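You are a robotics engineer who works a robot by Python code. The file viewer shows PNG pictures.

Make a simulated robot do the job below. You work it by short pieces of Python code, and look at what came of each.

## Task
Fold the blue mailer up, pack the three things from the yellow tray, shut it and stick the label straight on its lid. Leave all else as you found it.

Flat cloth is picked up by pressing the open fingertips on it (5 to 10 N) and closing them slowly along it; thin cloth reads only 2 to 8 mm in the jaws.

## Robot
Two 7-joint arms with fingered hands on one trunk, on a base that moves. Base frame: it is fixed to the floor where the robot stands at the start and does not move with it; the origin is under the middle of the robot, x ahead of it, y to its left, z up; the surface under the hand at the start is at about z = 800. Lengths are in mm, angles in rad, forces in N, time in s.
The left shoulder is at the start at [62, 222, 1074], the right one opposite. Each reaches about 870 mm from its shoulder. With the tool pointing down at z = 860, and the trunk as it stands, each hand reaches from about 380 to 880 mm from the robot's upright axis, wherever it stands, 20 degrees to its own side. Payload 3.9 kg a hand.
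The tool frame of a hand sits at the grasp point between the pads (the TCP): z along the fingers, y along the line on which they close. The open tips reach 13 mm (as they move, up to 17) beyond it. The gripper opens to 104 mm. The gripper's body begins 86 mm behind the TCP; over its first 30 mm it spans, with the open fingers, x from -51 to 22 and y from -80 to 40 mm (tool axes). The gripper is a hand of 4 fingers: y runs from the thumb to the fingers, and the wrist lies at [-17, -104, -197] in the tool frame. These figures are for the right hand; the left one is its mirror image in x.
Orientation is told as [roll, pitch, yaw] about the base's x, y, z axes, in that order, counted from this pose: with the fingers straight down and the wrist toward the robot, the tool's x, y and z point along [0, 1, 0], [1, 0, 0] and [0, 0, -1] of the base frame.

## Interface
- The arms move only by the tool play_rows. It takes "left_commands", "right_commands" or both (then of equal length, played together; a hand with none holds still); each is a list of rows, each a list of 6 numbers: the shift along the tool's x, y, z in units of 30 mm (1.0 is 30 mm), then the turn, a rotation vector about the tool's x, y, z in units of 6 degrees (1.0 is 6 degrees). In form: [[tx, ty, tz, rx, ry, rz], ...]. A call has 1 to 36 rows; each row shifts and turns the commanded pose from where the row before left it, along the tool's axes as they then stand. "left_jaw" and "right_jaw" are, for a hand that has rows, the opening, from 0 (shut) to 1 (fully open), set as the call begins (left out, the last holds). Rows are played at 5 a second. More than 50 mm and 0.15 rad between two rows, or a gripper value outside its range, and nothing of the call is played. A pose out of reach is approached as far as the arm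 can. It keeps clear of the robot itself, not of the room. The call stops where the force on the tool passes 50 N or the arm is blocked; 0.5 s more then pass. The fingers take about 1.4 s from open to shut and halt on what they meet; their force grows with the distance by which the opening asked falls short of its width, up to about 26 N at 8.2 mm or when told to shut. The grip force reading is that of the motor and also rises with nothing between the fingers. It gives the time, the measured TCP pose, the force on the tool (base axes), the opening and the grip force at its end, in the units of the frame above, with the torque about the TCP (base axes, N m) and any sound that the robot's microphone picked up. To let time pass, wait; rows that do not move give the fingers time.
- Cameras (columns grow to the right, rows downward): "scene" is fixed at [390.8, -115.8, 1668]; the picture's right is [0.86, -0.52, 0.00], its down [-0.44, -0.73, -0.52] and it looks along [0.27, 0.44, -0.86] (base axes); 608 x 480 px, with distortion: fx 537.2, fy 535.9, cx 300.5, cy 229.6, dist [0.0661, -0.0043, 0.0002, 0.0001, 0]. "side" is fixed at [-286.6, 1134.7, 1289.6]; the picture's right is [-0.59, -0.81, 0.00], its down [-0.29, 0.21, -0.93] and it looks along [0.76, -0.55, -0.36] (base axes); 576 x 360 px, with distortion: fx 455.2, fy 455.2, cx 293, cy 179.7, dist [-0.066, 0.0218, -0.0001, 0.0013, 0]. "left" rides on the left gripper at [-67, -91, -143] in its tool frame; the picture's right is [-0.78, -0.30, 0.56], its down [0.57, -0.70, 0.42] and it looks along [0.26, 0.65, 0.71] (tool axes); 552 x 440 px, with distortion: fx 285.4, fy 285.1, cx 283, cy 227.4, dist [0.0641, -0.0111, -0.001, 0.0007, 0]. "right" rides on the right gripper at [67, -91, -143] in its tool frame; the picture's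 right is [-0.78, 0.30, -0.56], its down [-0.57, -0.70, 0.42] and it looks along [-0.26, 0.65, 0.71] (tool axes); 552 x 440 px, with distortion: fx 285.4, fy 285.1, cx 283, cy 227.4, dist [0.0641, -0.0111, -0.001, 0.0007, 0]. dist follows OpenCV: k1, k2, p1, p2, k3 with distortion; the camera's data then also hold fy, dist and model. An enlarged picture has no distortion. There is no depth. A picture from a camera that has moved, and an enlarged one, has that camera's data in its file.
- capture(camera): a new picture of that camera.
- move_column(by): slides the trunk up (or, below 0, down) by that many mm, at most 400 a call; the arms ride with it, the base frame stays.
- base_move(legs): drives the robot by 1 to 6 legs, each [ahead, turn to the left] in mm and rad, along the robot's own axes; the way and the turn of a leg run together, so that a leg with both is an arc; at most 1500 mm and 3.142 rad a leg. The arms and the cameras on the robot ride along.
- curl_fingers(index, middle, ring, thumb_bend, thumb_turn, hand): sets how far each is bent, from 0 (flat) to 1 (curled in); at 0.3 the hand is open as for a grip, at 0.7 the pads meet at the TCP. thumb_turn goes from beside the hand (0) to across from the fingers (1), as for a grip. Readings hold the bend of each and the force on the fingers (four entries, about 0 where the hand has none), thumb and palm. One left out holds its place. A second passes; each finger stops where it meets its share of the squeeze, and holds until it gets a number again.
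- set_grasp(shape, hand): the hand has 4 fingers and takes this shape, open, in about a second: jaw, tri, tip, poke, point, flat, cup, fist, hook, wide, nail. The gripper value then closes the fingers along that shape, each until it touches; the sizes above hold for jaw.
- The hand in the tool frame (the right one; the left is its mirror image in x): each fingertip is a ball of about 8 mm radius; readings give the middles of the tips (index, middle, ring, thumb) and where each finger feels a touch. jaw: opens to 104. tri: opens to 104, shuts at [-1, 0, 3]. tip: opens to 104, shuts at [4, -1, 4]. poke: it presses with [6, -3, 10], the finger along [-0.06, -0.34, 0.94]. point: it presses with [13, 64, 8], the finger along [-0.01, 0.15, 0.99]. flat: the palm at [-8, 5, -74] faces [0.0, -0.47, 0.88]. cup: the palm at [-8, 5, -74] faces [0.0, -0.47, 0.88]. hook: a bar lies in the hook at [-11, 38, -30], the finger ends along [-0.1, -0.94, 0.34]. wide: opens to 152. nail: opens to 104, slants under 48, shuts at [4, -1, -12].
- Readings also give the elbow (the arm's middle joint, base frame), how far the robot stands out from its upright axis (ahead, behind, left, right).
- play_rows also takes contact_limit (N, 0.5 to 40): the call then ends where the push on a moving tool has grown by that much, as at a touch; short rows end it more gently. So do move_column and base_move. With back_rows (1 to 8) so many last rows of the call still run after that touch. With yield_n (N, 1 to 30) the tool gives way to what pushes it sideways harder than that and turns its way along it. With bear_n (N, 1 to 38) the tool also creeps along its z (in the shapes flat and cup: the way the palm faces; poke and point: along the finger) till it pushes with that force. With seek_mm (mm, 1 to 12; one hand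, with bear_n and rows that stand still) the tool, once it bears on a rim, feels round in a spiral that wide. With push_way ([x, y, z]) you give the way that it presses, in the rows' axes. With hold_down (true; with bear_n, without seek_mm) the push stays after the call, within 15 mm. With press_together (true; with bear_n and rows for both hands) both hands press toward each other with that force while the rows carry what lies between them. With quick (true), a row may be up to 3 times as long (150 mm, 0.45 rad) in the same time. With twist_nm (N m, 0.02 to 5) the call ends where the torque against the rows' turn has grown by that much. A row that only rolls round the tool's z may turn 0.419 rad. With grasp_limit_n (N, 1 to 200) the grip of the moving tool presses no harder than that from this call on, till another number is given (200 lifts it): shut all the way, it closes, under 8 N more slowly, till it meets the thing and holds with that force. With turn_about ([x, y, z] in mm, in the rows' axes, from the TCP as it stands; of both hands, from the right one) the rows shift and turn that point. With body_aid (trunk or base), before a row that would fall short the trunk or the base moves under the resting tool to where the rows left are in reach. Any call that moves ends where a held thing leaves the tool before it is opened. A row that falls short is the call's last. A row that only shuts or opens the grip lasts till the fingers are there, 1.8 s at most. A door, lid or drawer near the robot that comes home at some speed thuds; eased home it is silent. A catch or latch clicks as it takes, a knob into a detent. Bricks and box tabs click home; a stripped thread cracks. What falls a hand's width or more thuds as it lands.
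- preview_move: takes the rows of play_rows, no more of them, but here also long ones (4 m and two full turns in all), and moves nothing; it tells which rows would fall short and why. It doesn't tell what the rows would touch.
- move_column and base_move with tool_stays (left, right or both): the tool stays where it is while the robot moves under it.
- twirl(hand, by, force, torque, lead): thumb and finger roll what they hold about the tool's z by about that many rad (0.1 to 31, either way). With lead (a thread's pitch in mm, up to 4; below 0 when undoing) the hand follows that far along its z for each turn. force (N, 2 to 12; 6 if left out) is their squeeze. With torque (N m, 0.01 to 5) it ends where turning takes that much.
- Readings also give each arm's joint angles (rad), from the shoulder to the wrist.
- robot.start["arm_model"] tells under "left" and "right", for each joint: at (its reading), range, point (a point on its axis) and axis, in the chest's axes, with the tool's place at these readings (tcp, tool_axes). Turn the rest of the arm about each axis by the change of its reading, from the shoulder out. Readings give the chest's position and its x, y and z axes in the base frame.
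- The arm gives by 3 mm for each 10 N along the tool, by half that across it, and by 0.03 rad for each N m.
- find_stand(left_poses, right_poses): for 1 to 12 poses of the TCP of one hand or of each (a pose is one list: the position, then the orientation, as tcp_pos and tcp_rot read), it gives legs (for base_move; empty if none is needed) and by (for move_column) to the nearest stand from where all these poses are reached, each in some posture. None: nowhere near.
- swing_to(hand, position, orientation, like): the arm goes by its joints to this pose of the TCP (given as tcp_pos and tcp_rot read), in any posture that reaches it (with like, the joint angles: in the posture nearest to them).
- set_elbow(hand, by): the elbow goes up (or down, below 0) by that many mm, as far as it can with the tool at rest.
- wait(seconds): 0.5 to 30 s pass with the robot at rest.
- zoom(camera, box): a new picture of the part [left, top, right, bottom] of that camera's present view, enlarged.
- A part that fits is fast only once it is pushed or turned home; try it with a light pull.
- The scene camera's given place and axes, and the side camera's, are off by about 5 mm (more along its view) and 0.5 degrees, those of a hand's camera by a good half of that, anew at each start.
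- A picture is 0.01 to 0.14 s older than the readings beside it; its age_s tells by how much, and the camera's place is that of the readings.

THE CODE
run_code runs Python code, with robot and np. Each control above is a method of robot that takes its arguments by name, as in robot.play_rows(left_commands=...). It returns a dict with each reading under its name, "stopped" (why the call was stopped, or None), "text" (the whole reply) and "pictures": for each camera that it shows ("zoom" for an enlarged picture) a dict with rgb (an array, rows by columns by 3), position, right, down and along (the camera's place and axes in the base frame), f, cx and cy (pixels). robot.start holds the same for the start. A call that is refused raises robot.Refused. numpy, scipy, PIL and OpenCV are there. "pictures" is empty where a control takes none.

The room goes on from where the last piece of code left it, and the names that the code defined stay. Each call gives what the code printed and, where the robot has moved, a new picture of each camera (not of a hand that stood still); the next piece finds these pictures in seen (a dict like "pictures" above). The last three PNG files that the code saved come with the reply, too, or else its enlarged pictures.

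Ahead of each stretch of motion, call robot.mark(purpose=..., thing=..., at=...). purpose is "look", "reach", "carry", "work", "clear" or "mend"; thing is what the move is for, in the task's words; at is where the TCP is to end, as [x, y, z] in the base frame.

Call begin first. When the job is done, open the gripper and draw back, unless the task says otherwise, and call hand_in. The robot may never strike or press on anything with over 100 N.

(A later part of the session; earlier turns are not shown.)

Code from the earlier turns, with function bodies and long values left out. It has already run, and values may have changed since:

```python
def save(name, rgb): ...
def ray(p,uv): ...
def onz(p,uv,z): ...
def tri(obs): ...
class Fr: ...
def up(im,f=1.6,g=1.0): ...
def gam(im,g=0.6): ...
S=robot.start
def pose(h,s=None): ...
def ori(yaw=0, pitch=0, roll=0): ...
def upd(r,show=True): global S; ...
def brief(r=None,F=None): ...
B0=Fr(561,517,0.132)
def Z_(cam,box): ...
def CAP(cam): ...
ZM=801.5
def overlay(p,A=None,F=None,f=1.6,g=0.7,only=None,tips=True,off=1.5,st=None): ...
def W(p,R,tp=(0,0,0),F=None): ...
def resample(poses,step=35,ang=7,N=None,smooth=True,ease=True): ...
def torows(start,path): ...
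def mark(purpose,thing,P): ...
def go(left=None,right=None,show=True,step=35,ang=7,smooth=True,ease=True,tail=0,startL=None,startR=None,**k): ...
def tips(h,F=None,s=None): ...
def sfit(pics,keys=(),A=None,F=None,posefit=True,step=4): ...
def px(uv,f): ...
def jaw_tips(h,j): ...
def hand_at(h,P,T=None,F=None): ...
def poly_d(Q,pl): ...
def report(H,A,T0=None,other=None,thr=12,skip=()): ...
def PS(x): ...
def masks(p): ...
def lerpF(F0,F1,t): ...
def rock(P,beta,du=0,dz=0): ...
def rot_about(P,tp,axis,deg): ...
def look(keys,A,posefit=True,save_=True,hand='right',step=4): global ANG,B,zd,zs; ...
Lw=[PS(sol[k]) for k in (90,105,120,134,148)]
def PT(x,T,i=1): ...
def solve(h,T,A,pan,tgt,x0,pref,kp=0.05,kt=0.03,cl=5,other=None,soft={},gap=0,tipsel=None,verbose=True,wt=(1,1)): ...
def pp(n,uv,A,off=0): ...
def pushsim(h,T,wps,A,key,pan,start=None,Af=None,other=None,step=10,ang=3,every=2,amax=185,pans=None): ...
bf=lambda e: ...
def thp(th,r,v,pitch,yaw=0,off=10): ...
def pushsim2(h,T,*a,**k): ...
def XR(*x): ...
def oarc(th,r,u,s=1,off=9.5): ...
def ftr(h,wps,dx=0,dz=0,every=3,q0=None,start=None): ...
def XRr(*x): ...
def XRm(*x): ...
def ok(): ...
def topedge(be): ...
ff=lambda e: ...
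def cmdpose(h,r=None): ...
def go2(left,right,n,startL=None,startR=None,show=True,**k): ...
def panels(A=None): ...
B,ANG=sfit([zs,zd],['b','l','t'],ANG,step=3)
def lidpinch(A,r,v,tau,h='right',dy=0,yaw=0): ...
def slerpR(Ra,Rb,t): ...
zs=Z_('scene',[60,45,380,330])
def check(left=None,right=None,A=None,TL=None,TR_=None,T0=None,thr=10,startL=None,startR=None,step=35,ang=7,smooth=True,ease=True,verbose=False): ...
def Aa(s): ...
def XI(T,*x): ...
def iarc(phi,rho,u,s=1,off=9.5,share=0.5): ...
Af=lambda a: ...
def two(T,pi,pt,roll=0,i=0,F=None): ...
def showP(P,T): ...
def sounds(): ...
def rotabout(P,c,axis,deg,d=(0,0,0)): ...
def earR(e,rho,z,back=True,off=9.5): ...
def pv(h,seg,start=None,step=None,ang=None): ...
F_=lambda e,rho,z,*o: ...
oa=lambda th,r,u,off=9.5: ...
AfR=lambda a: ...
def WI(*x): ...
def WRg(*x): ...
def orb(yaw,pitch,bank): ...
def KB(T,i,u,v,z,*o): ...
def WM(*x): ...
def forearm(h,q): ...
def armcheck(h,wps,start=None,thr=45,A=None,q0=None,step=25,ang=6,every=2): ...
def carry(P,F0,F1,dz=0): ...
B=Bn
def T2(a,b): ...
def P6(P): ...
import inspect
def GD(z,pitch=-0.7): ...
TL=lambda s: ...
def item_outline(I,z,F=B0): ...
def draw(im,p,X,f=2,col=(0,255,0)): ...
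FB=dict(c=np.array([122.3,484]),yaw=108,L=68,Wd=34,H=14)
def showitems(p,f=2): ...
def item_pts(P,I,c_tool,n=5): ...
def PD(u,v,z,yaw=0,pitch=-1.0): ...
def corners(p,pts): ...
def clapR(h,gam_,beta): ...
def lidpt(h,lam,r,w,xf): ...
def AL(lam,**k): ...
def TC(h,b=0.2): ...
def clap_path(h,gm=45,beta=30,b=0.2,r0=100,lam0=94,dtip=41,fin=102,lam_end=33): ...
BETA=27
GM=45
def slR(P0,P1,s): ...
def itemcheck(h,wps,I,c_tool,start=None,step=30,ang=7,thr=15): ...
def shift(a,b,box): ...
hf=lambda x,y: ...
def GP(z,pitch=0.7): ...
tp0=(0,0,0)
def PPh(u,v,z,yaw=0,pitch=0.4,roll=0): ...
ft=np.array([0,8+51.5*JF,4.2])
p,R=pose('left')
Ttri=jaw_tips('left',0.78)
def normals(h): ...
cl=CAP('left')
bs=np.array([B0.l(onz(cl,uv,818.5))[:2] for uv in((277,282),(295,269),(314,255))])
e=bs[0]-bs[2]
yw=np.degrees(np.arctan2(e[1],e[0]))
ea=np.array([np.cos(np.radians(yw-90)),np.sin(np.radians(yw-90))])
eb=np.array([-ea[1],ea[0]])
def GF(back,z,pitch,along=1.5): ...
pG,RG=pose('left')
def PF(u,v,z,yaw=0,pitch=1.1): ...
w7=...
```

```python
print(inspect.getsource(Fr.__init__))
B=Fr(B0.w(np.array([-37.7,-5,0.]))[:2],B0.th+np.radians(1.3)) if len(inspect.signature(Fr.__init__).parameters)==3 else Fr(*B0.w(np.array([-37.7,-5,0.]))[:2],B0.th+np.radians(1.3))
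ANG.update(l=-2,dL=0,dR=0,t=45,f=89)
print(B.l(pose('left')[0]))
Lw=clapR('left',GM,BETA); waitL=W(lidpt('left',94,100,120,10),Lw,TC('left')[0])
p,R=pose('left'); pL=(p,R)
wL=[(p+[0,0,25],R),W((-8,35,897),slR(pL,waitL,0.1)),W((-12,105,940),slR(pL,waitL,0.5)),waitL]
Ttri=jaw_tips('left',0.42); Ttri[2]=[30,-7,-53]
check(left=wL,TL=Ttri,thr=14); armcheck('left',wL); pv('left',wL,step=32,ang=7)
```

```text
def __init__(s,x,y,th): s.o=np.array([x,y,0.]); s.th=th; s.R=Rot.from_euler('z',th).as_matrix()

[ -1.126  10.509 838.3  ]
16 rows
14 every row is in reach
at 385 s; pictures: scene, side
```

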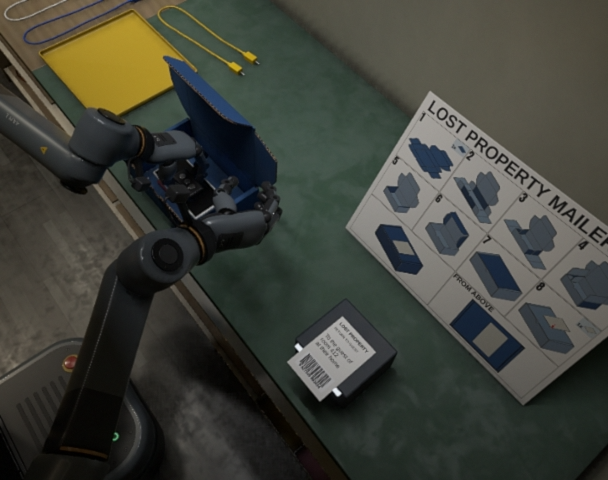

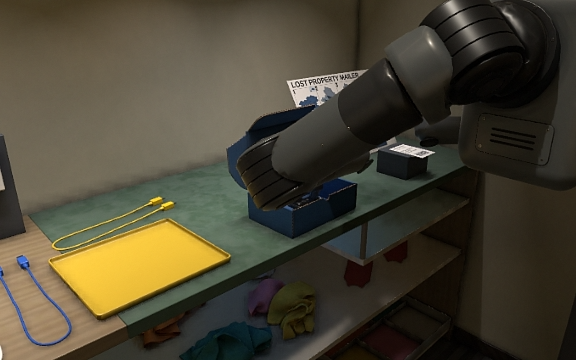

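```python
mark('reach','blue mailer dust flaps',waitL)
st=pose('left'); rows=[[0]*6]*2+torows(st,resample([st]+wL,step=32,ang=7))
upd(robot.play_rows(left_commands=rows,left_jaw=0.42,grasp_limit_n=200)); ok(); print(sounds())
sc_packed=Z_('scene',[100,90,290,260])
for h in('left','right'):
    upd(robot.curl_fingers(index=0.2,middle=0.0,ring=0.0,thumb_bend=0.33,thumb_turn=0.0,hand=h),show=False); print(S[h+'_fingertips'],S[h+'_bend'])
brief()
cL=CAP('left'); cR=CAP('right')
save('a.png',overlay(cL,f=2)); save('b.png',overlay(cR,f=2)); save('c.png',gam(up(sc_packed['rgb'],2),0.7))
```

```text
t 389.7 stopped: None
  L box [ 21.7 165.5 977.1] rpy [-70.1  18.7  48.3] F [-0.3  0.4 -0.1] w 43.0 ff [0.1, 0.1, 0.0, 0.0, 0.1, 0.1]
  R box [  23.6 -166.7  980.2] rpy [ 70.2  18.5 -48.2] F [-0.7  0.1  0.1] w 37.6 ff [0.0, 0.0, 0.1, 0.0, 0.0, 0.0]
[]
[[-13.2, 68.3, -2.6], [11.6, 80.8, -3.0], [29.4, 4.3, -27.3], [-51.4, -58.1, -8.3]] [0.24, 0.17, 0.79, 0.32, 0.64]
[[12.5, 64.3, -0.5], [-11.5, 77.5, -1.3], [-36.2, 75.7, -8.0], [49.9, -57.0, -8.0]] [0.28, 0.2, 0.18, 0.36, 0.65]
t 392.3 stopped: None
  L box [ 21.7 165.4 977.2] rpy [-70.1  18.6  48.3] F [0.  0.2 0.5] w 132.4 ff [0.0, 0.0, 0.0, 0.0, 0.0, 0.1]
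  R box [  23.6 -166.7  980.2] rpy [ 70.2  18.5 -48.2] F [-0.1 -0.6 -0.7] w 112.6 ff [0.1, 0.0, 0.1, 0.0, 0.0, 0.1]
at 392 s; pictures: scene, right, left, side, a.png, b.png, c.png
```

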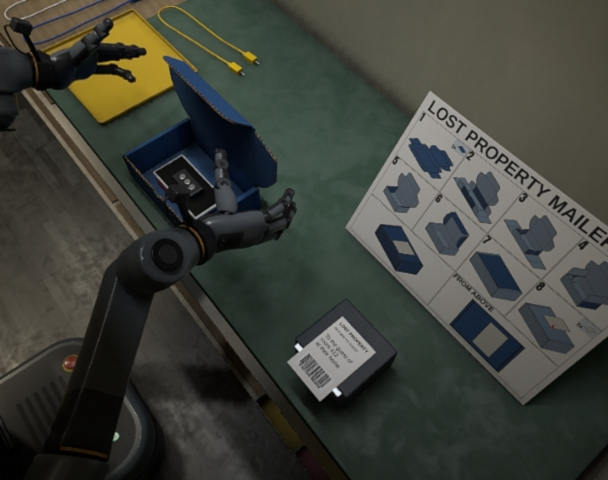

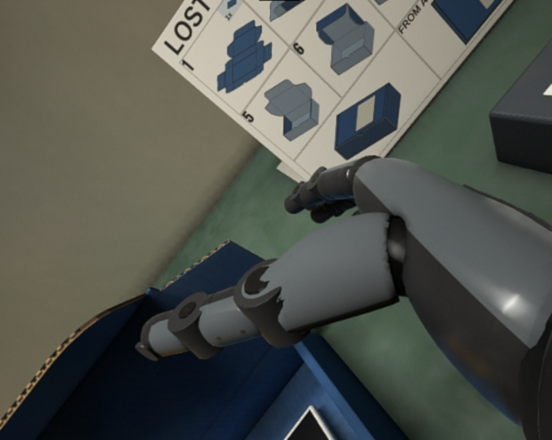

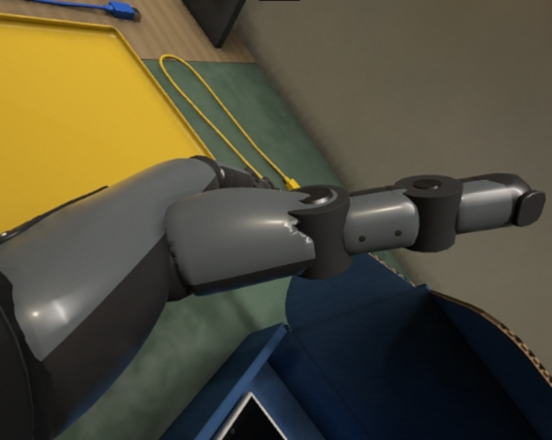

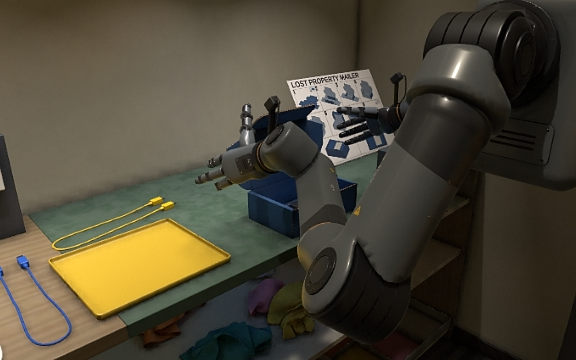

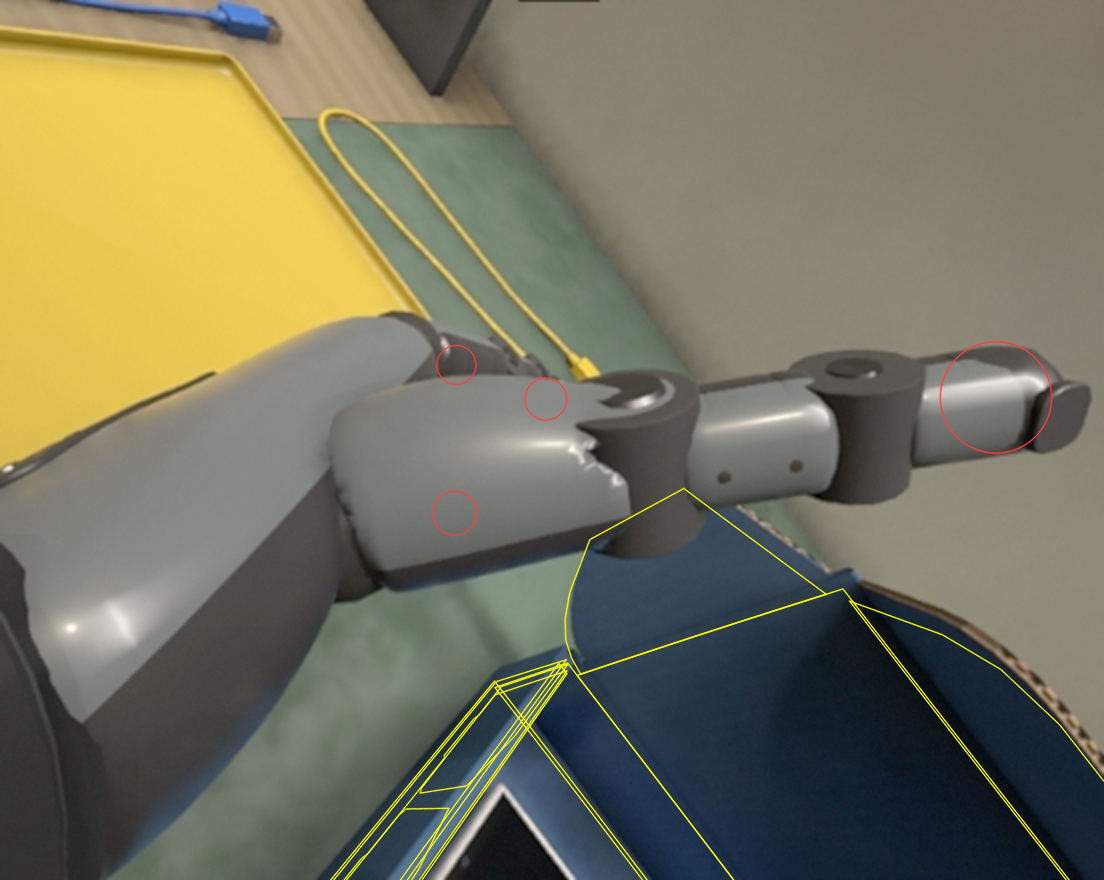

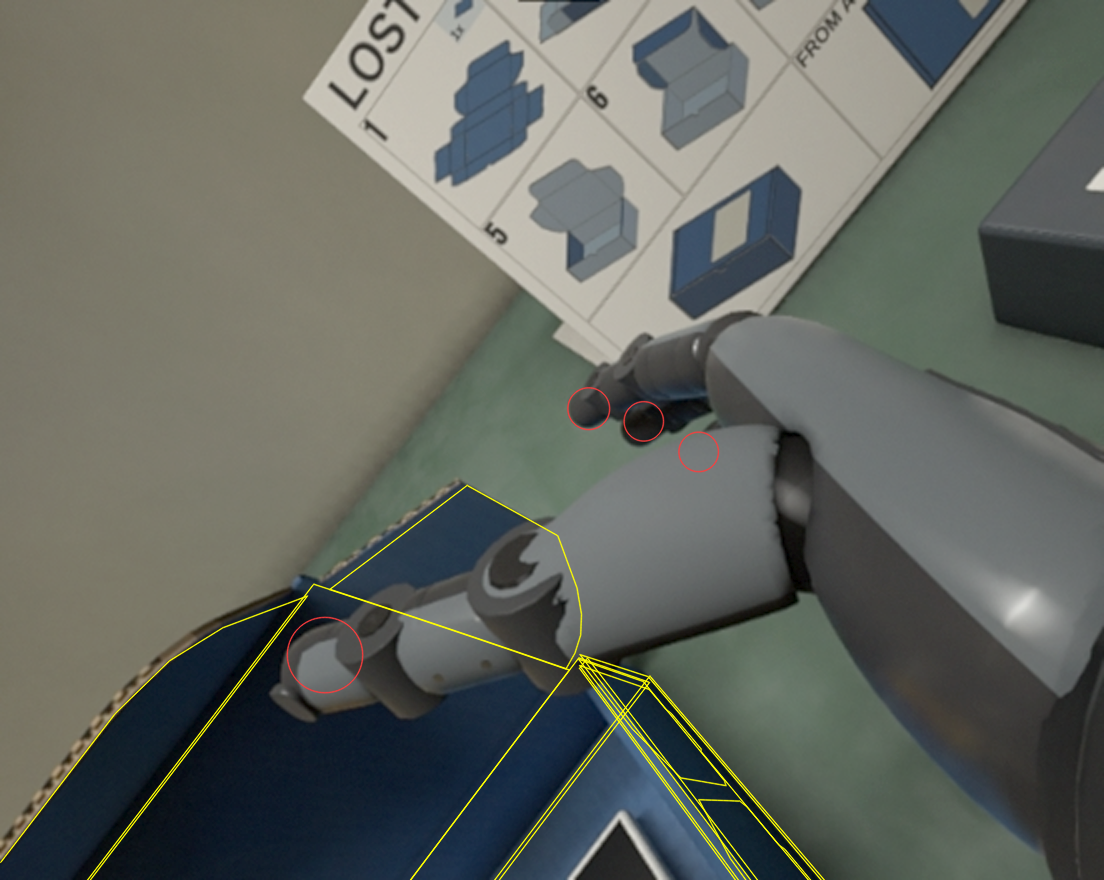

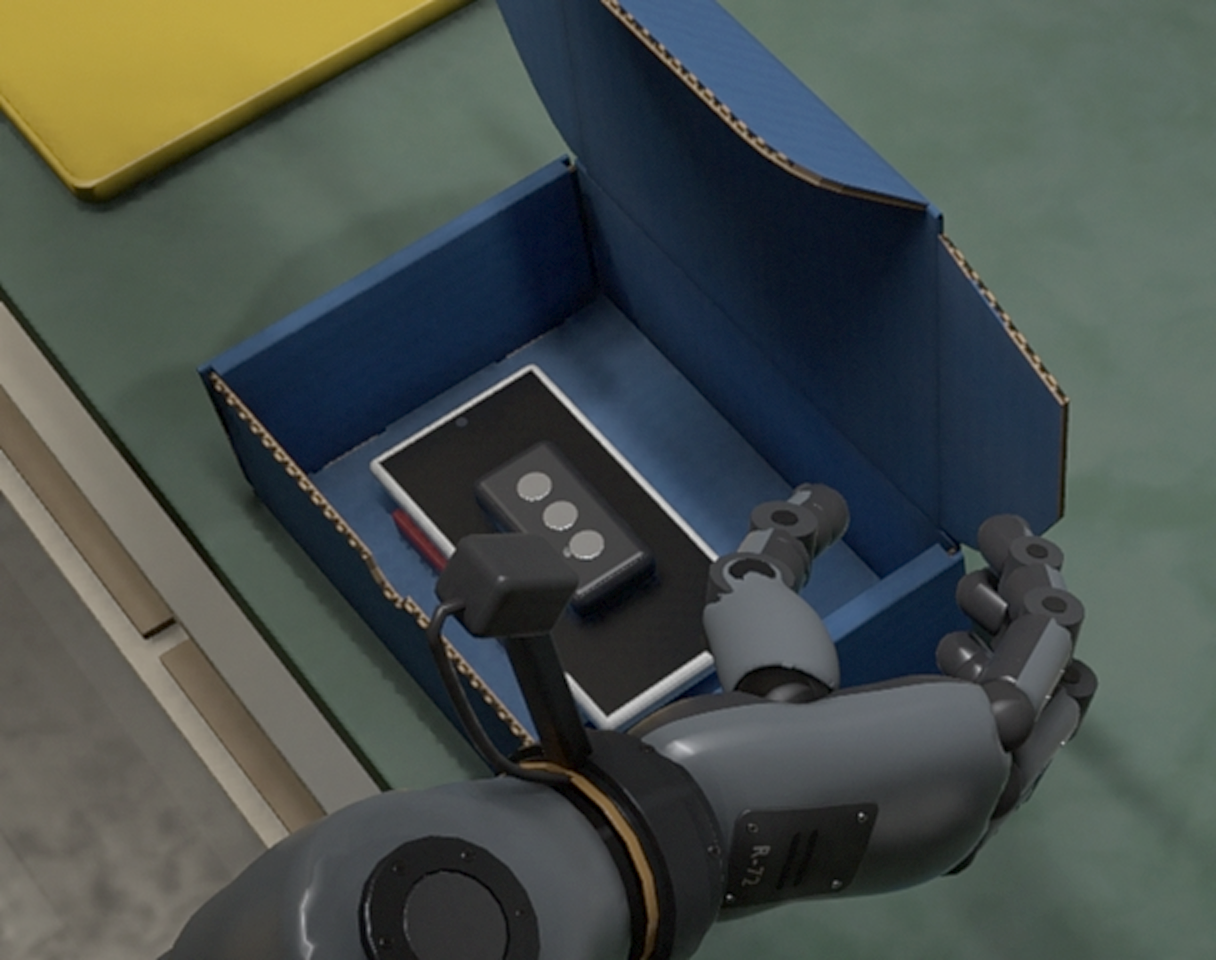

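```python
upd(robot.wait(seconds=1.2))
for h in('left','right'): print(S[h+'_fingertips'],S[h+'_bend'])
zL=Z_('left',[230,190,510,400]); zR=Z_('right',[70,190,350,400]); zS=Z_('scene',[120,40,310,230])
save('a.png',overlay(zL,f=2,g=0.55,only=[])); save('b.png',overlay(zR,f=2,g=0.55,only=[])); save('c.png',overlay(zS,f=2,g=0.6,only=[]))
```

```text
t 393.5 stopped: None
  L box [ 21.7 165.4 977.1] rpy [-70.1  18.6  48.3] F [ 0.1 -0.   0. ] w 140.1 ff [0.0, 0.0, 0.1, 0.0, 0.1, 0.0]
  R box [  23.6 -166.7  980.2] rpy [ 70.2  18.5 -48.2] F [-0.8 -0.7 -0.1] w 130.7 ff [0.0, 0.0, 0.0, 0.1, 0.1, 0.1]
[[-14.0, 72.2, -4.1], [10.4, 105.4, -19.3], [35.8, 71.5, -12.2], [-107.8, -25.5, -78.8]] [0.21, 0.0, 0.23, 0.36, 0.0]
[[14.0, 71.9, -3.7], [-10.8, 102.1, -15.4], [-38.4, 96.8, -23.8], [95.2, -41.4, -44.1]] [0.21, 0.03, 0.0, 0.36, 0.26]
at 394 s; pictures: scene, right, left, side, a.png, b.png, c.png
```

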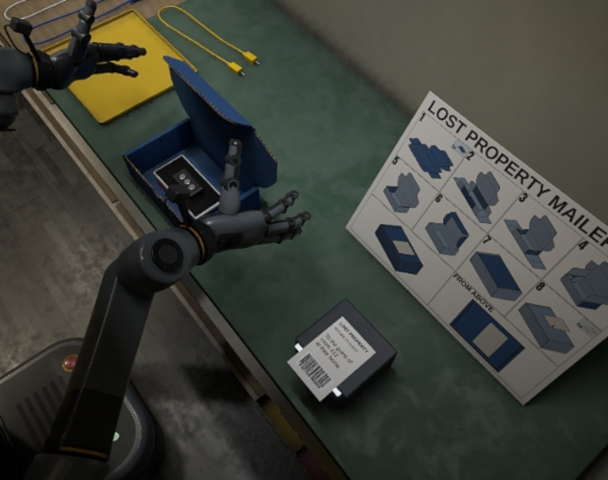

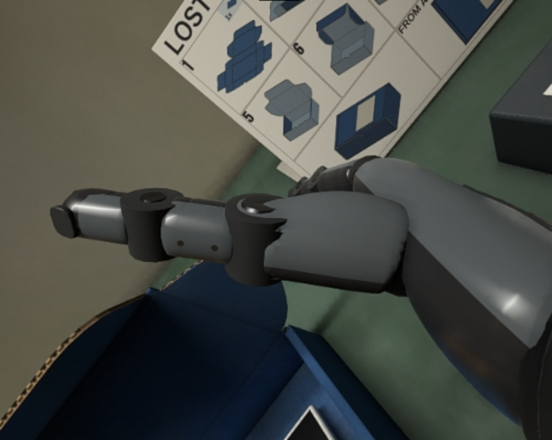

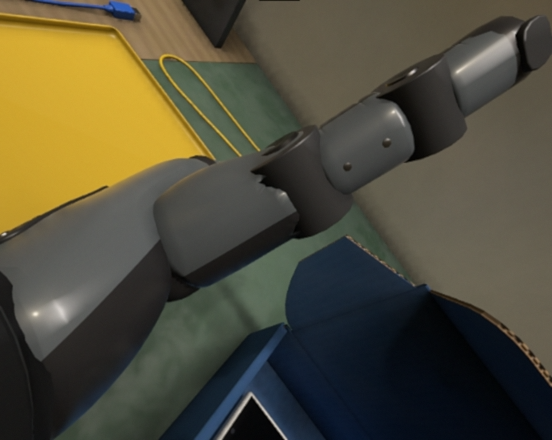

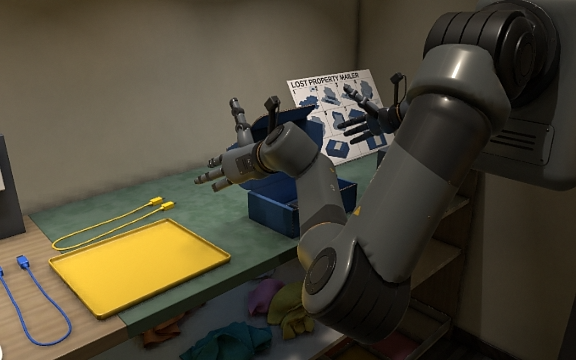

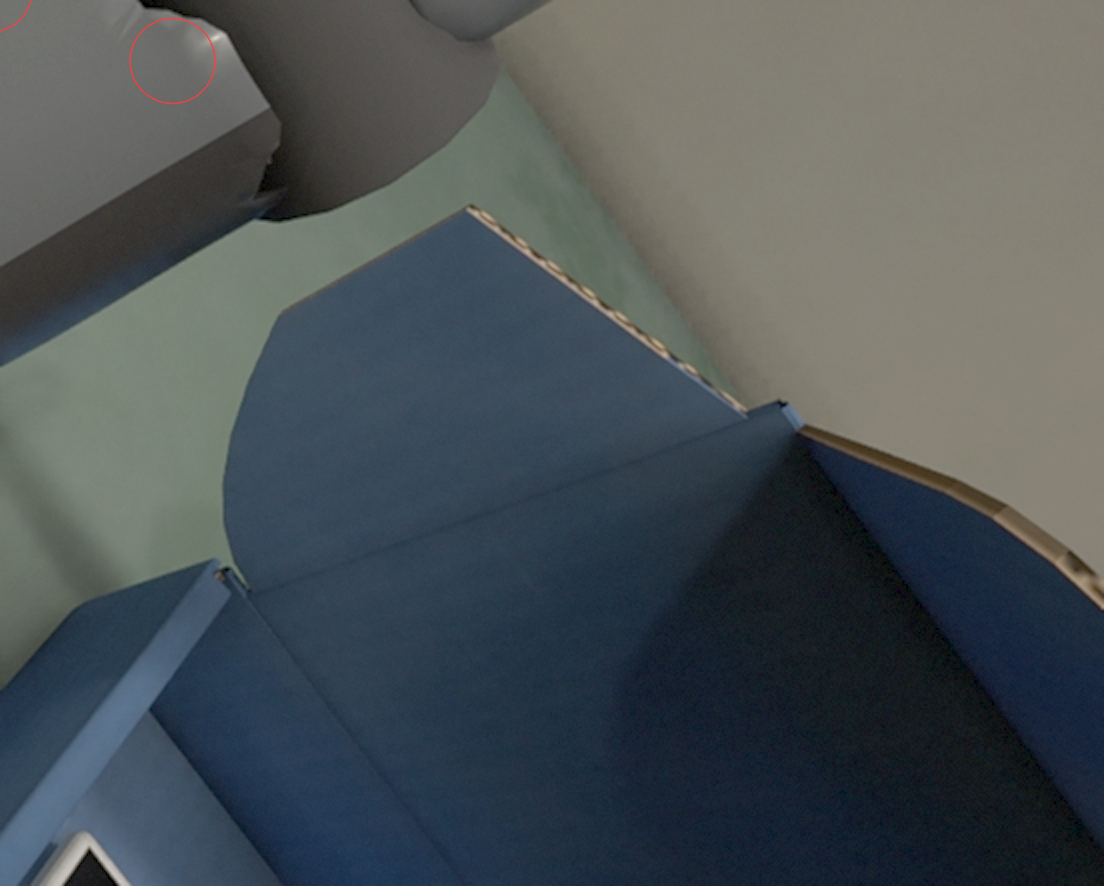

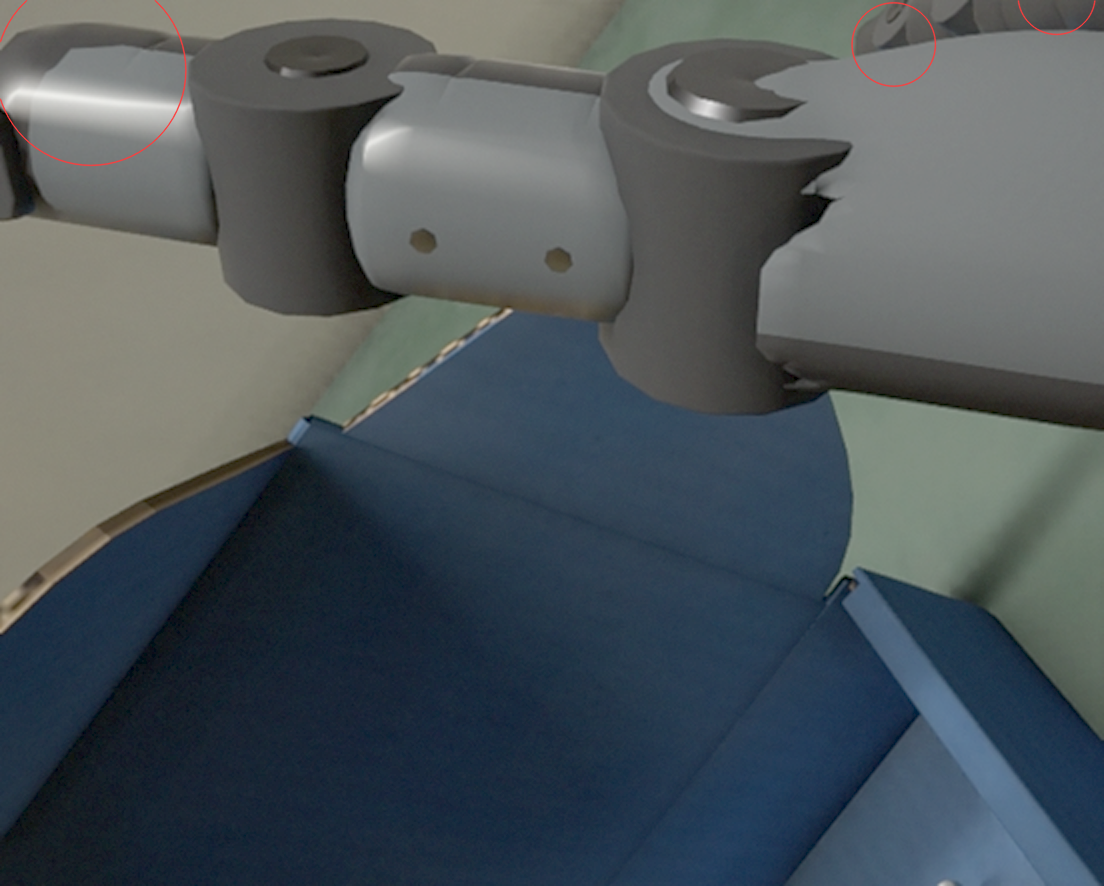

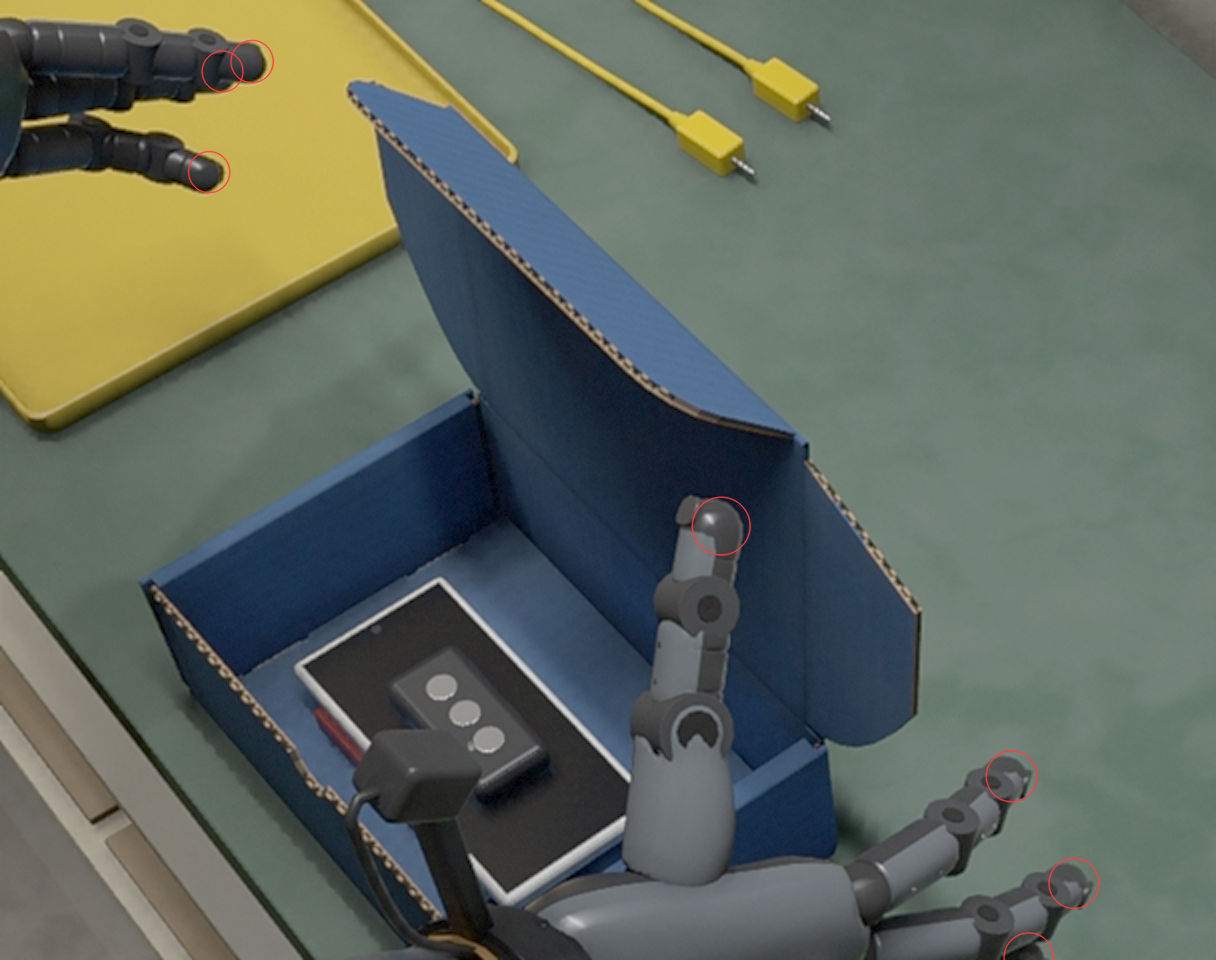

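```python
O={'lidTL':[(zL,hf(781,401)),(zS,hf(452,107))],'lidTR':[(zR,hf(310,418)),(zS,hf(806,443))],'rootR':[(zR,hf(345,430)),(zS,hf(809,462))],
'flapRup':[(cR,hf(461,481)),(zS,hf(918,609))],'flapLlow':[(zL,hf(280,315)),(zS,hf(386,198))],'wallLout':[(zL,hf(215,561)),(zS,hf(468,391))],'wallRout':[(zR,hf(858,569)),(zS,hf(826,751))],'wallRin':[(zR,hf(843,602)),(zS,hf(808,738))]}
PP=panels()
def mp(n,s,v): T=PP[n][0]; return T[:3,:3]@[s,v,ZM]+T[:3,3]
mod={'lidTL':mp('l',284.3,102.3),'lidTR':mp('l',284.3,-102.3),'rootR':mp('l',278,-102.3),'flapRup':mp('dR',257.9,-160.6),'flapLlow':mp('dL',204.3,160.6),'wallLout':(73.3,114.8,871),'wallRout':(73.3,-114.8,871),'wallRin':(73.3,-105,871)}
for k,o in O.items():
    X,res=tri(o); print(k,B.l(X).round(1),'model',np.round(mod[k],1),res)
# single hand camera: points on known planes
def onv(p,uv,v):
    c,d=ray(p,uv); c=B.l(c); d=d[0]@B.R; return c+d*(v-c[1])/d[1]
for nm,p,uv,v in(('L up corner',zL,hf(470,208),160.6),('L low corner',zL,hf(280,315),160.6),('L root top',zL,hf(746,414),102.3),('L root bot',zL,hf(250,592),102.3),('L wall',zL,hf(215,561),114.8),('R up corner',cR,hf(461,481),-160.6),('R root top',zR,hf(345,430),-102.3),('R root bot',zR,hf(825,600),-102.3),('R wall',zR,hf(858,569),-114.8)):
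    print(nm,onv(p,uv,v).round(1))
for h,uv in(('left',hf(203,174)),('right',hf(1008,776))):
    t=tips(h)[0]; print(h,'index tip',t,'seen from scene at that z',B.l(onz(zS,uv,t[2])).round(1))
```

```text
lidTL [  92.6  103.1 1013.2] model [  85.6  102.3 1012.1] [1.5, 1.5]
lidTR [  87.7 -102.3 1015.3] model [  85.6 -102.3 1012.1] [0.2, 0.2]
rootR [  87.2 -103.  1008.1] model [  85.2 -102.3 1005.8] [0.9, 0.9]
flapRup [  85.4 -160.   987.1] model [  83.8 -160.6  985.8] [0.2, 0.2]
flapLlow [ 85.4 162.1 933.4] model [ 80.  160.6 932.3] [1.7, 1.7]
wallLout [ 78.  115.8 869.6] model [ 73.3 114.8 871. ] [1.6, 1.6]
wallRout [  74.6 -114.   871.6] model [  73.3 -114.8  871. ] [1.0, 1.0]
wallRin [  73.8 -104.4  869.7] model [  73.3 -105.   871. ] [0.6, 0.6]
L up corner [ 99.1 160.6 982.4]
L low corner [ 95.  160.6 926.4]
L root top [  95.4  102.3 1006.1]
L root bot [ 84.2 102.3 867.4]
L wall [ 81.8 114.8 866.9]
R up corner [  83.7 -160.6  988.1]
R root top [  86.9 -102.3 1008.7]
R root bot [  75.5 -102.3  874.7]
R wall [  72.5 -114.8  876. ]
left index tip [ 71.  219.3 967.8] seen from scene at that z [ 24.7 179.6 967.8]
right index tip [  73.  -220.1  971.1] seen from scene at that z [  72.2 -219.5  971.1]
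at 394 s; pictures: none, as the robot has not moved
```

```python
B=Fr(*B0.w(np.array([-34.6,-4.6,0.]))[:2],B0.th+np.radians(0.3)); ANG.update(l=-2.4,dL=0,dR=1.5,t=45,f=89.5)
def TC(h,b=None):
    T=np.array([[14,72,-4],[-10.6,105.5,-19.3],[-38.5,96.8,-23.8],[107.8,-25.5,-78.8]]); 
    if h=='left': T[:,0]*=-1
    return T
def clap_keys(r0=101,dtip=41,fin=103,lam_end=32):
    e=lambda th:(58.3*np.cos(np.radians(th))-2.0,58.3*np.sin(np.radians(th))-17)
    def f(th): t=np.radians(th); return (dtip*np.cos(t)+9*np.sin(t),dtip*np.sin(t)-9*np.cos(t))
    K=[(94.4,r0,88,-30),(94.4,r0,60,-31),(94.4,r0,56.5,-23),(90,r0,*e(1)),(83,r0,*e(7)),(83,r0,*e(25)),(84,r0,*e(45)),(84,r0,*f(62)),(84,r0,*f(82)),(82,r0,*f(fin))]
    K+=[(l,r0,*f(fin)) for l in np.linspace(70,lam_end,4)]
    return K
def KP(h,k,R=None): return W(lidpt(h,*k),clapR(h,GM,BETA) if R is None else R,TC(h)[0])
def clapsim(K,h='right',n=3):
    key,pan=('dR','dR') if h=='right' else ('dL','dL'); a=0.; K=np.array(K)
    for i in range(len(K)-1):
        for s in np.arange(1,n+1)/n:
            k=K[i]*(1-s)+K[i+1]*s; H=hand_at(h,KP(h,k),TC(h)); C,r,L=H
            def cl(a):
                AA=AL(k[0],**{key:a}); Tn,pn=panels(AA)[pan]; Q=(C-Tn[:3,3])@Tn[:3,:3]; pd=poly_d(Q[:,:2],pn); d=np.hypot(pd,Q[:,2]-ZM)-1.5-r; j=d.argmin(); return d[j],j,Q[j],pd[j],AA
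            d,j,q,pd,AA=cl(a)
            while d<-0.1 and a<170: a+=0.5; d,j,q,pd,AA=cl(a)
            if s==1 or i in(2,3): print(np.round(k),'flap %.0f'%a,('%s r%.0f d%.0f edge%.0f°'%(L[j],q[0]-141.3,abs(q[1])-102.3,np.degrees(np.arctan2(pd,ZM-q[2]))) if d<1 else 'gap %.1f'%d),report(H,AA,other=hand_at('left',KP('left',k),TC('left')),thr=14,skip=(pan,)))
K=clap_keys(); clapsim(K)
```

```text
[ 94. 101.  60. -31.] flap 0 gap 7.8 
[ 94. 101.  56. -23.] flap 0 gap 1.6 
[ 93. 101.  56. -21.] flap 0 idx2 r109 d70 edge77° 
[ 91. 101.  56. -18.] flap 0 idx2 r107 d67 edge57° 
[ 90. 101.  56. -16.] flap 2 idx2 r107 d67 edge53° 
[ 88. 101.  56. -14.] flap 4 idx2 r107 d67 edge52° 
[ 85. 101.  56. -12.] flap 6 idx2 r108 d67 edge49° 
[ 83. 101.  56. -10.] flap 8 idx2 r108 d67 edge48° 
[ 83. 101.  51.   8.] flap 26 idx2 r108 d64 edge31° 
[ 84. 101.  39.  24.] flap 46 idx2 r108 d61 edge12° 
[ 84. 101.  27.  32.] flap 63 idxT r101 d41 edge0° 
[ 84. 101.  15.  39.] flap 83 idxT r101 d41 edge0° 
[ 82. 101.  -0.  42.] flap 104 idxT r101 d41 edge0° 
[ 70. 101.  -0.  42.] flap 104 idxT r101 d41 edge0° 
[ 57. 101.  -0.  42.] flap 104 idxT r101 d41 edge0° 
[ 45. 101.  -0.  42.] flap 104 idxT r101 d41 edge0° f[ring2 9 ring1 13] efR[ring2 10 ring3 11 ringT 14] oR[ring2 6 ring3 8 ringT 11 ring1 11] rR[ring2 6 ring3 8 ringT 12 ring1 13] iR[ring2 13]
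[ 32. 101.  -0.  42.] flap 104 idxT r101 d41 edge0° f[ring2 9 ring1 13 ring3 14] efR[ring2 9 ring3 11 ring1 13 ringT 14] oR[ring2 6 ring3 8 ring1 10 ringT 11] rR[idxT 9 idx3 10 ring2 13 idx2 13] iR[idxT 9 idx3 10 ring2 13 idx2 14]
at 394 s; pictures: none, as the robot has not moved
```

```python
K=clap_keys()
wl=[KP('left',k) for k in K[:2]]; wr=[KP('right',k) for k in K[:2]]
check(left=wl,right=wr,TL=TC('left'),TR_=TC('right'),thr=9,step=20)
mark('reach','blue mailer dust flaps',wr[-1])
go(left=wl,right=wr,step=18); ok(); print(tips('left')[0],tips('right')[0],S['left_bend'],S['right_bend'])
K1=[K[2],K[3],K[4],(83,101,54.5,-3)]
mark('work','blue mailer dust flaps',KP('right',K[9]))
go(left=[KP('left',k) for k in K1],right=[KP('right',k) for k in K1],step=5,ease=False,contact_limit=8); normals('left'); normals('right')
print(tips('left')[0],tips('right')[0])
A=AL(83,dL=15,dR=15)
save('a.png',overlay(Z_('left',[200,140,520,400]),A,f=2,g=0.55)); save('b.png',overlay(Z_('right',[40,140,360,400]),A,f=2,g=0.55)); save('c.png',overlay(Z_('scene',[100,20,320,230]),A,f=2))
```

```text
5 L: dL[idx2 8] | R: dR[idx2 9]
6 rows
t 395.4 stopped: None
  L box [ 66.6 112.1 980.2] rpy [-70.5  18.7  48.7] F [ 0.3 -0.4  0. ] w 140.2 ff [0.0, 0.1, 0.1, 0.1, 0.0, 0.1]
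  R box [  64.1 -107.7  978.3] rpy [ 70.2  18.6 -48.3] F [ 0.5 -1.1  0.9] w 141.2 ff [0.0, 0.1, 0.1, 0.1, 0.0, 0.0]
[115.5 166.5 970.9] [ 114.3 -162.1  968.9] [0.21, 0.0, 0.0, 0.36, 0.0] [0.2, 0.0, 0.0, 0.35, 0.0]
t 398.1 stopped: None
  L box [ 16.9 101.6 978.7] rpy [-70.   19.1  48.1] F [ 0.8  2.5 -0.6] w 142.1 ff [1.6, 0.1, 0.0, 0.0, 0.0, 0.0]
  R box [  17.5 -104.   979.1] rpy [ 70.1  19.1 -48.2] F [ 0.  -1.2 -0.6] w 140.9 ff [1.0, 0.1, 0.1, 0.0, 0.1, 0.1]
   touch z 980.3 tip z 968.4 slope -24 deg [-12.8, 56.5, -26.8]
   touch z 980.0 tip z 969.2 slope -25 deg [12.5, 55.2, -24.7]
[ 68.1 161.9 968.4] [  65.8 -158.4  969.2]
at 398 s; pictures: scene, right, left, side, a.png, b.png, c.png
```

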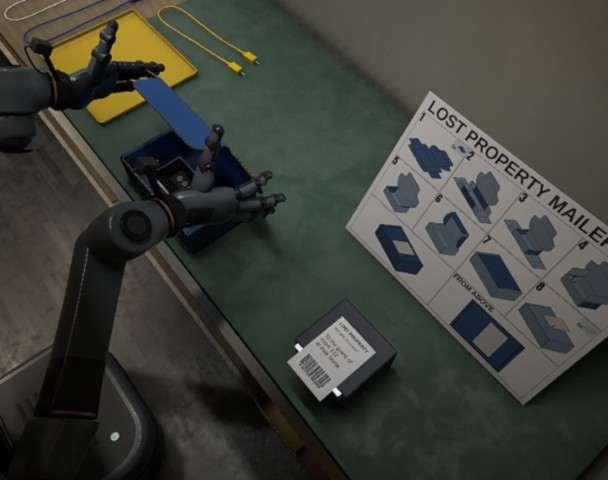

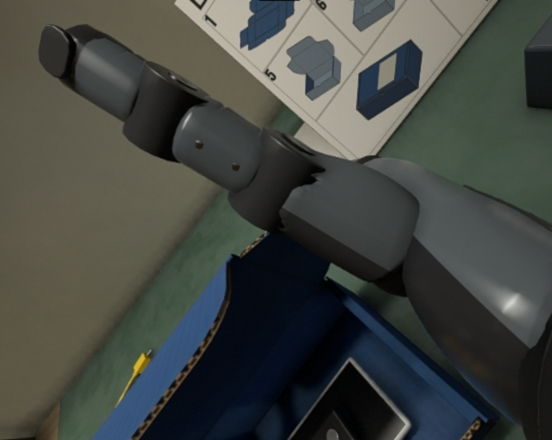

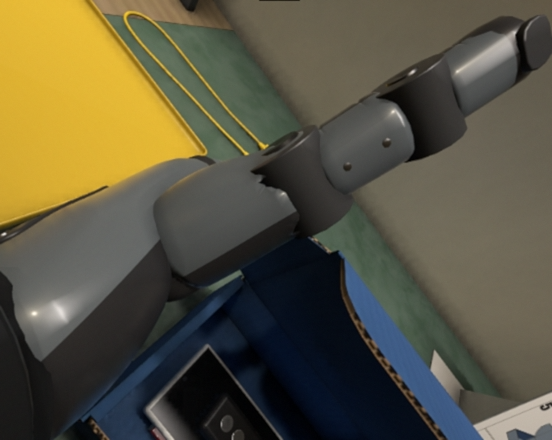

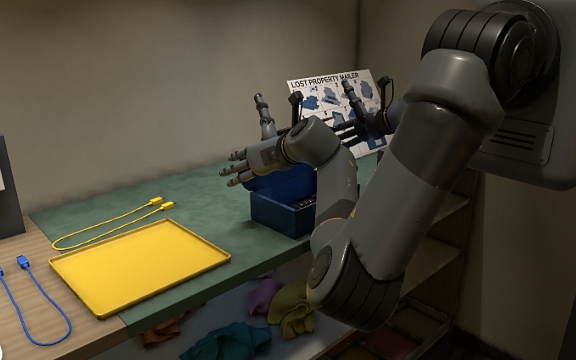

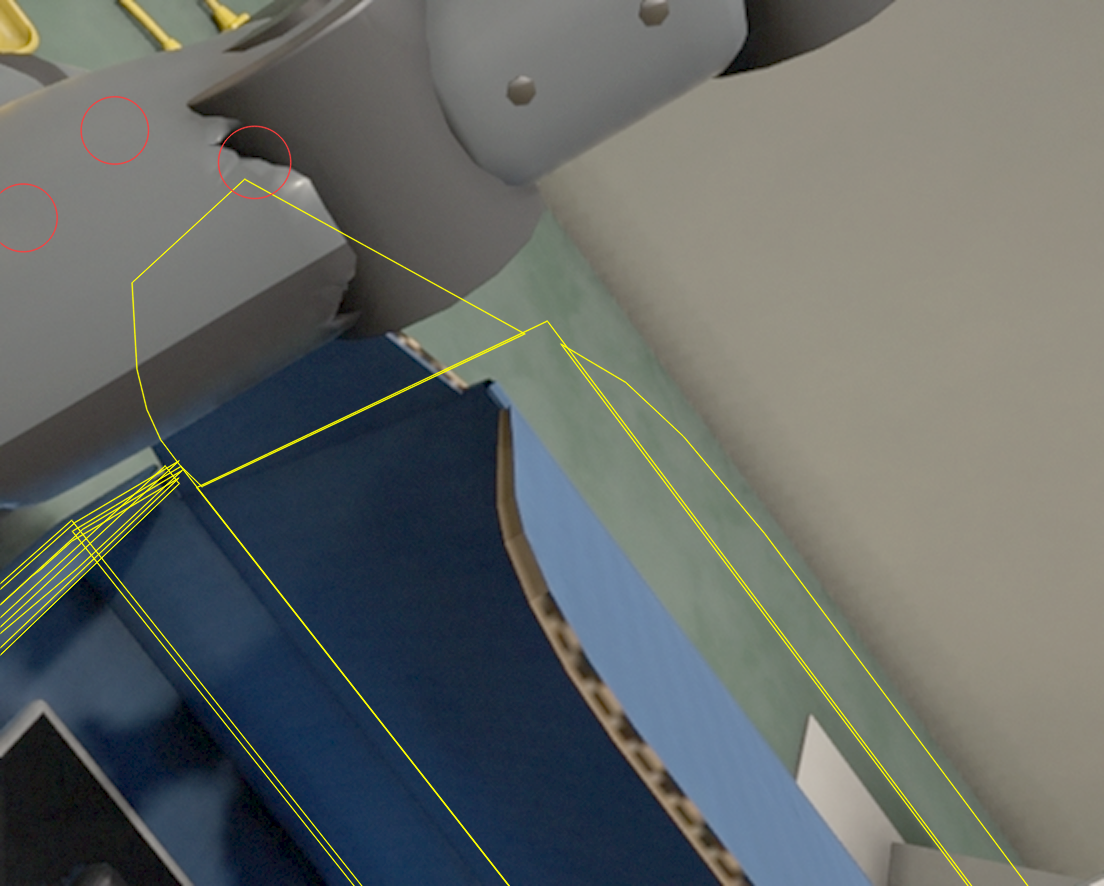

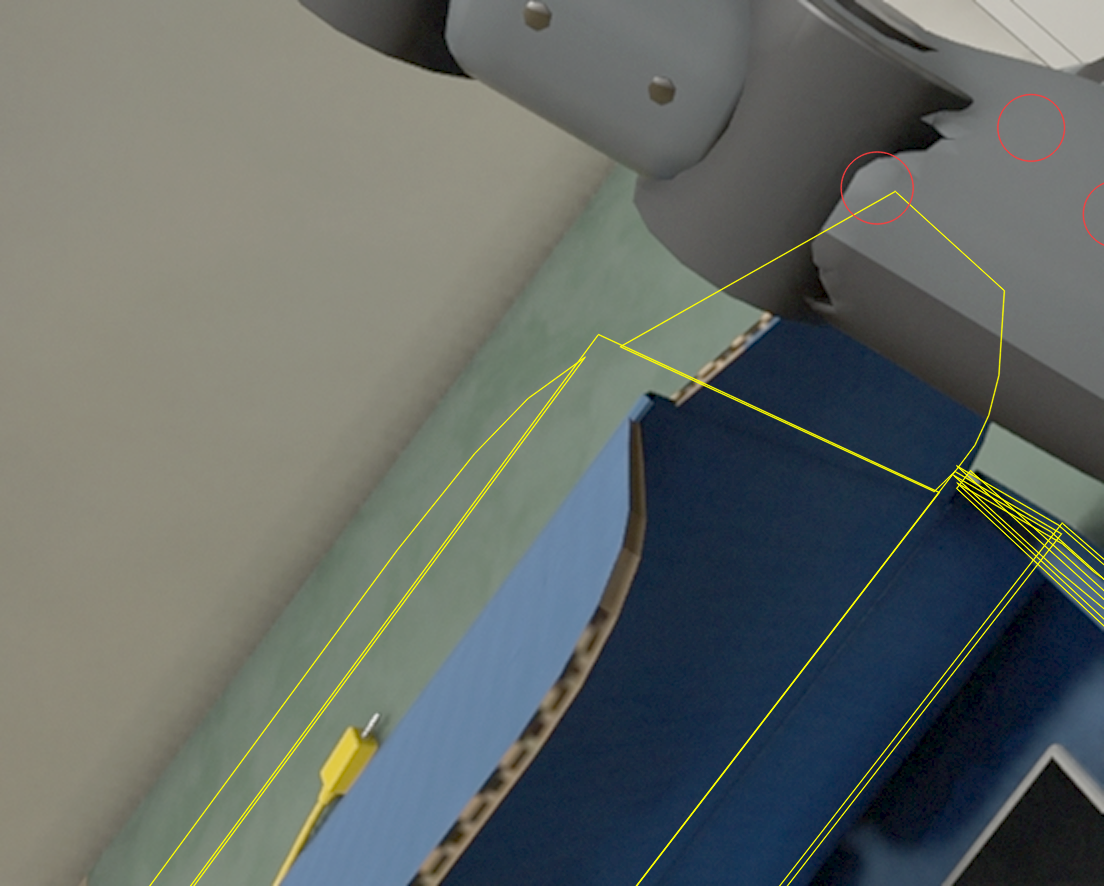

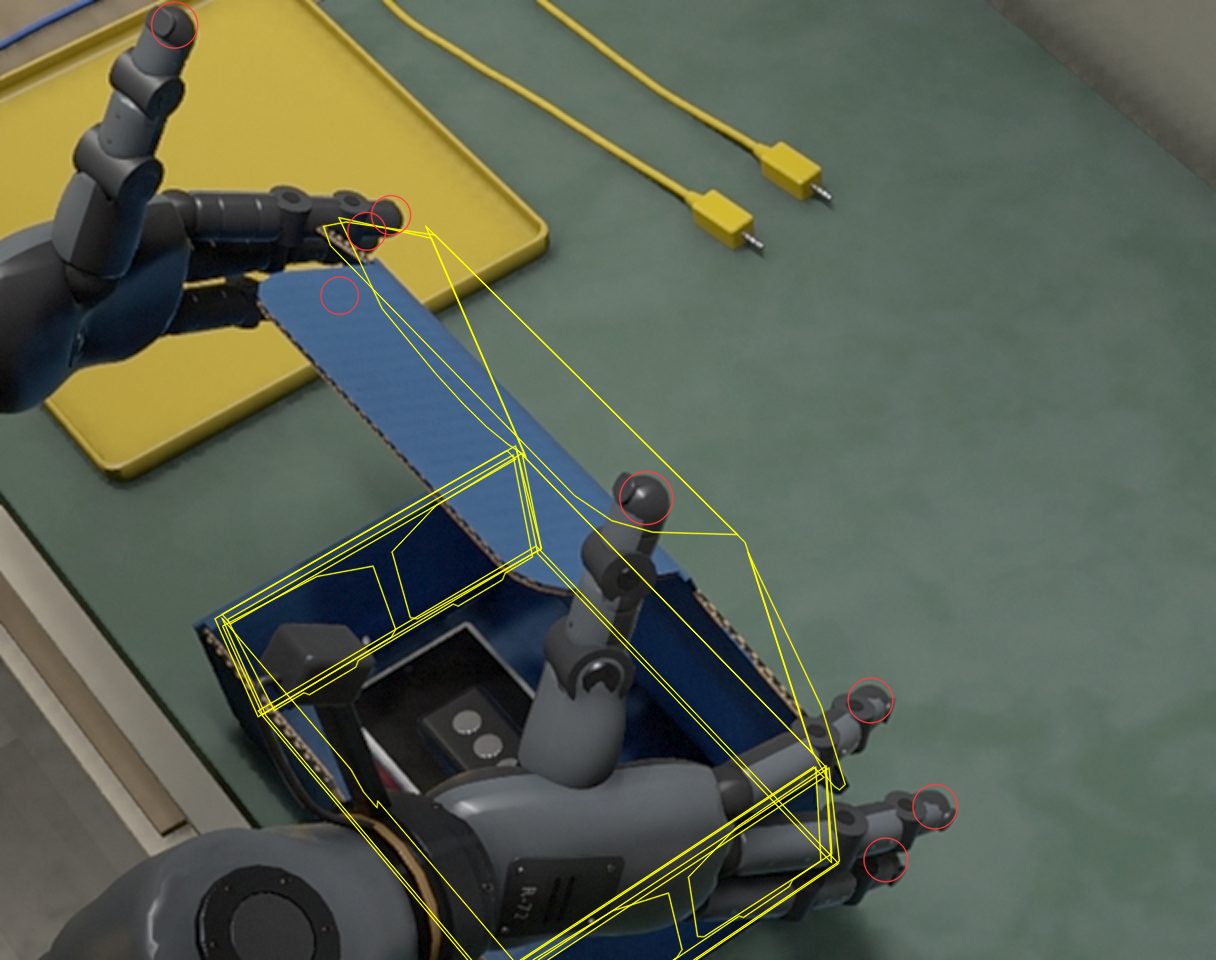

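```python
zL=Z_('left',[200,140,520,400]); zR=Z_('right',[40,140,360,400]); zS=Z_('scene',[100,20,320,230])
TLc=B.l(tri([(zL,hf(490,382)),(zS,hf(375,263))])[0]); TRc=B.l(tri([(zR,hf(650,395)),(zS,hf(690,578))])[0]); print('lid top',TLc.round(1),TRc.round(1))
print('left wall front top',B.l(onz(zS,hf(197,628),871)).round(1))
def touchB(h):
    p,R=pose(h); return [B.l(p+R@t).round(1) for t in (S.get(h+'_touch') or []) if t is not None]
print(touchB('left'),touchB('right'))
print('L flap corner',B.l(onz(zS,hf(325,228),983)).round(1))
Bs=B; A0=dict(ANG)
B2,A2=sfit([zS,zL,zR],['l','dL','dR','t'],AL(75,dL=3,dR=3),posefit=True,step=3)
save('a.png',overlay(zL,A2,F=B2,f=2,g=0.55)); save('b.png',overlay(zR,A2,F=B2,f=2,g=0.55)); save('c.png',overlay(zS,A2,F=B2,f=2))
```

```text
lid top [  33.7  102.6 1007.8] [  32.5 -103.3 1011.4]
left wall front top [-83.3 110.6 871. ]
[array([ 41.8, 160.4, 980.3])] [array([  42.5, -160.5,  980. ])]
L flap corner [ 37.7 156.5 983. ]
pose in B0 [-40.2  -4.4] 0.91 deg {'l': np.float64(16.2), 'dL': np.float64(4.7), 'dR': np.float64(7.1), 't': np.float64(50.1)} cost 6276 -> 1535
at 398 s; pictures: a.png, b.png, c.png
```

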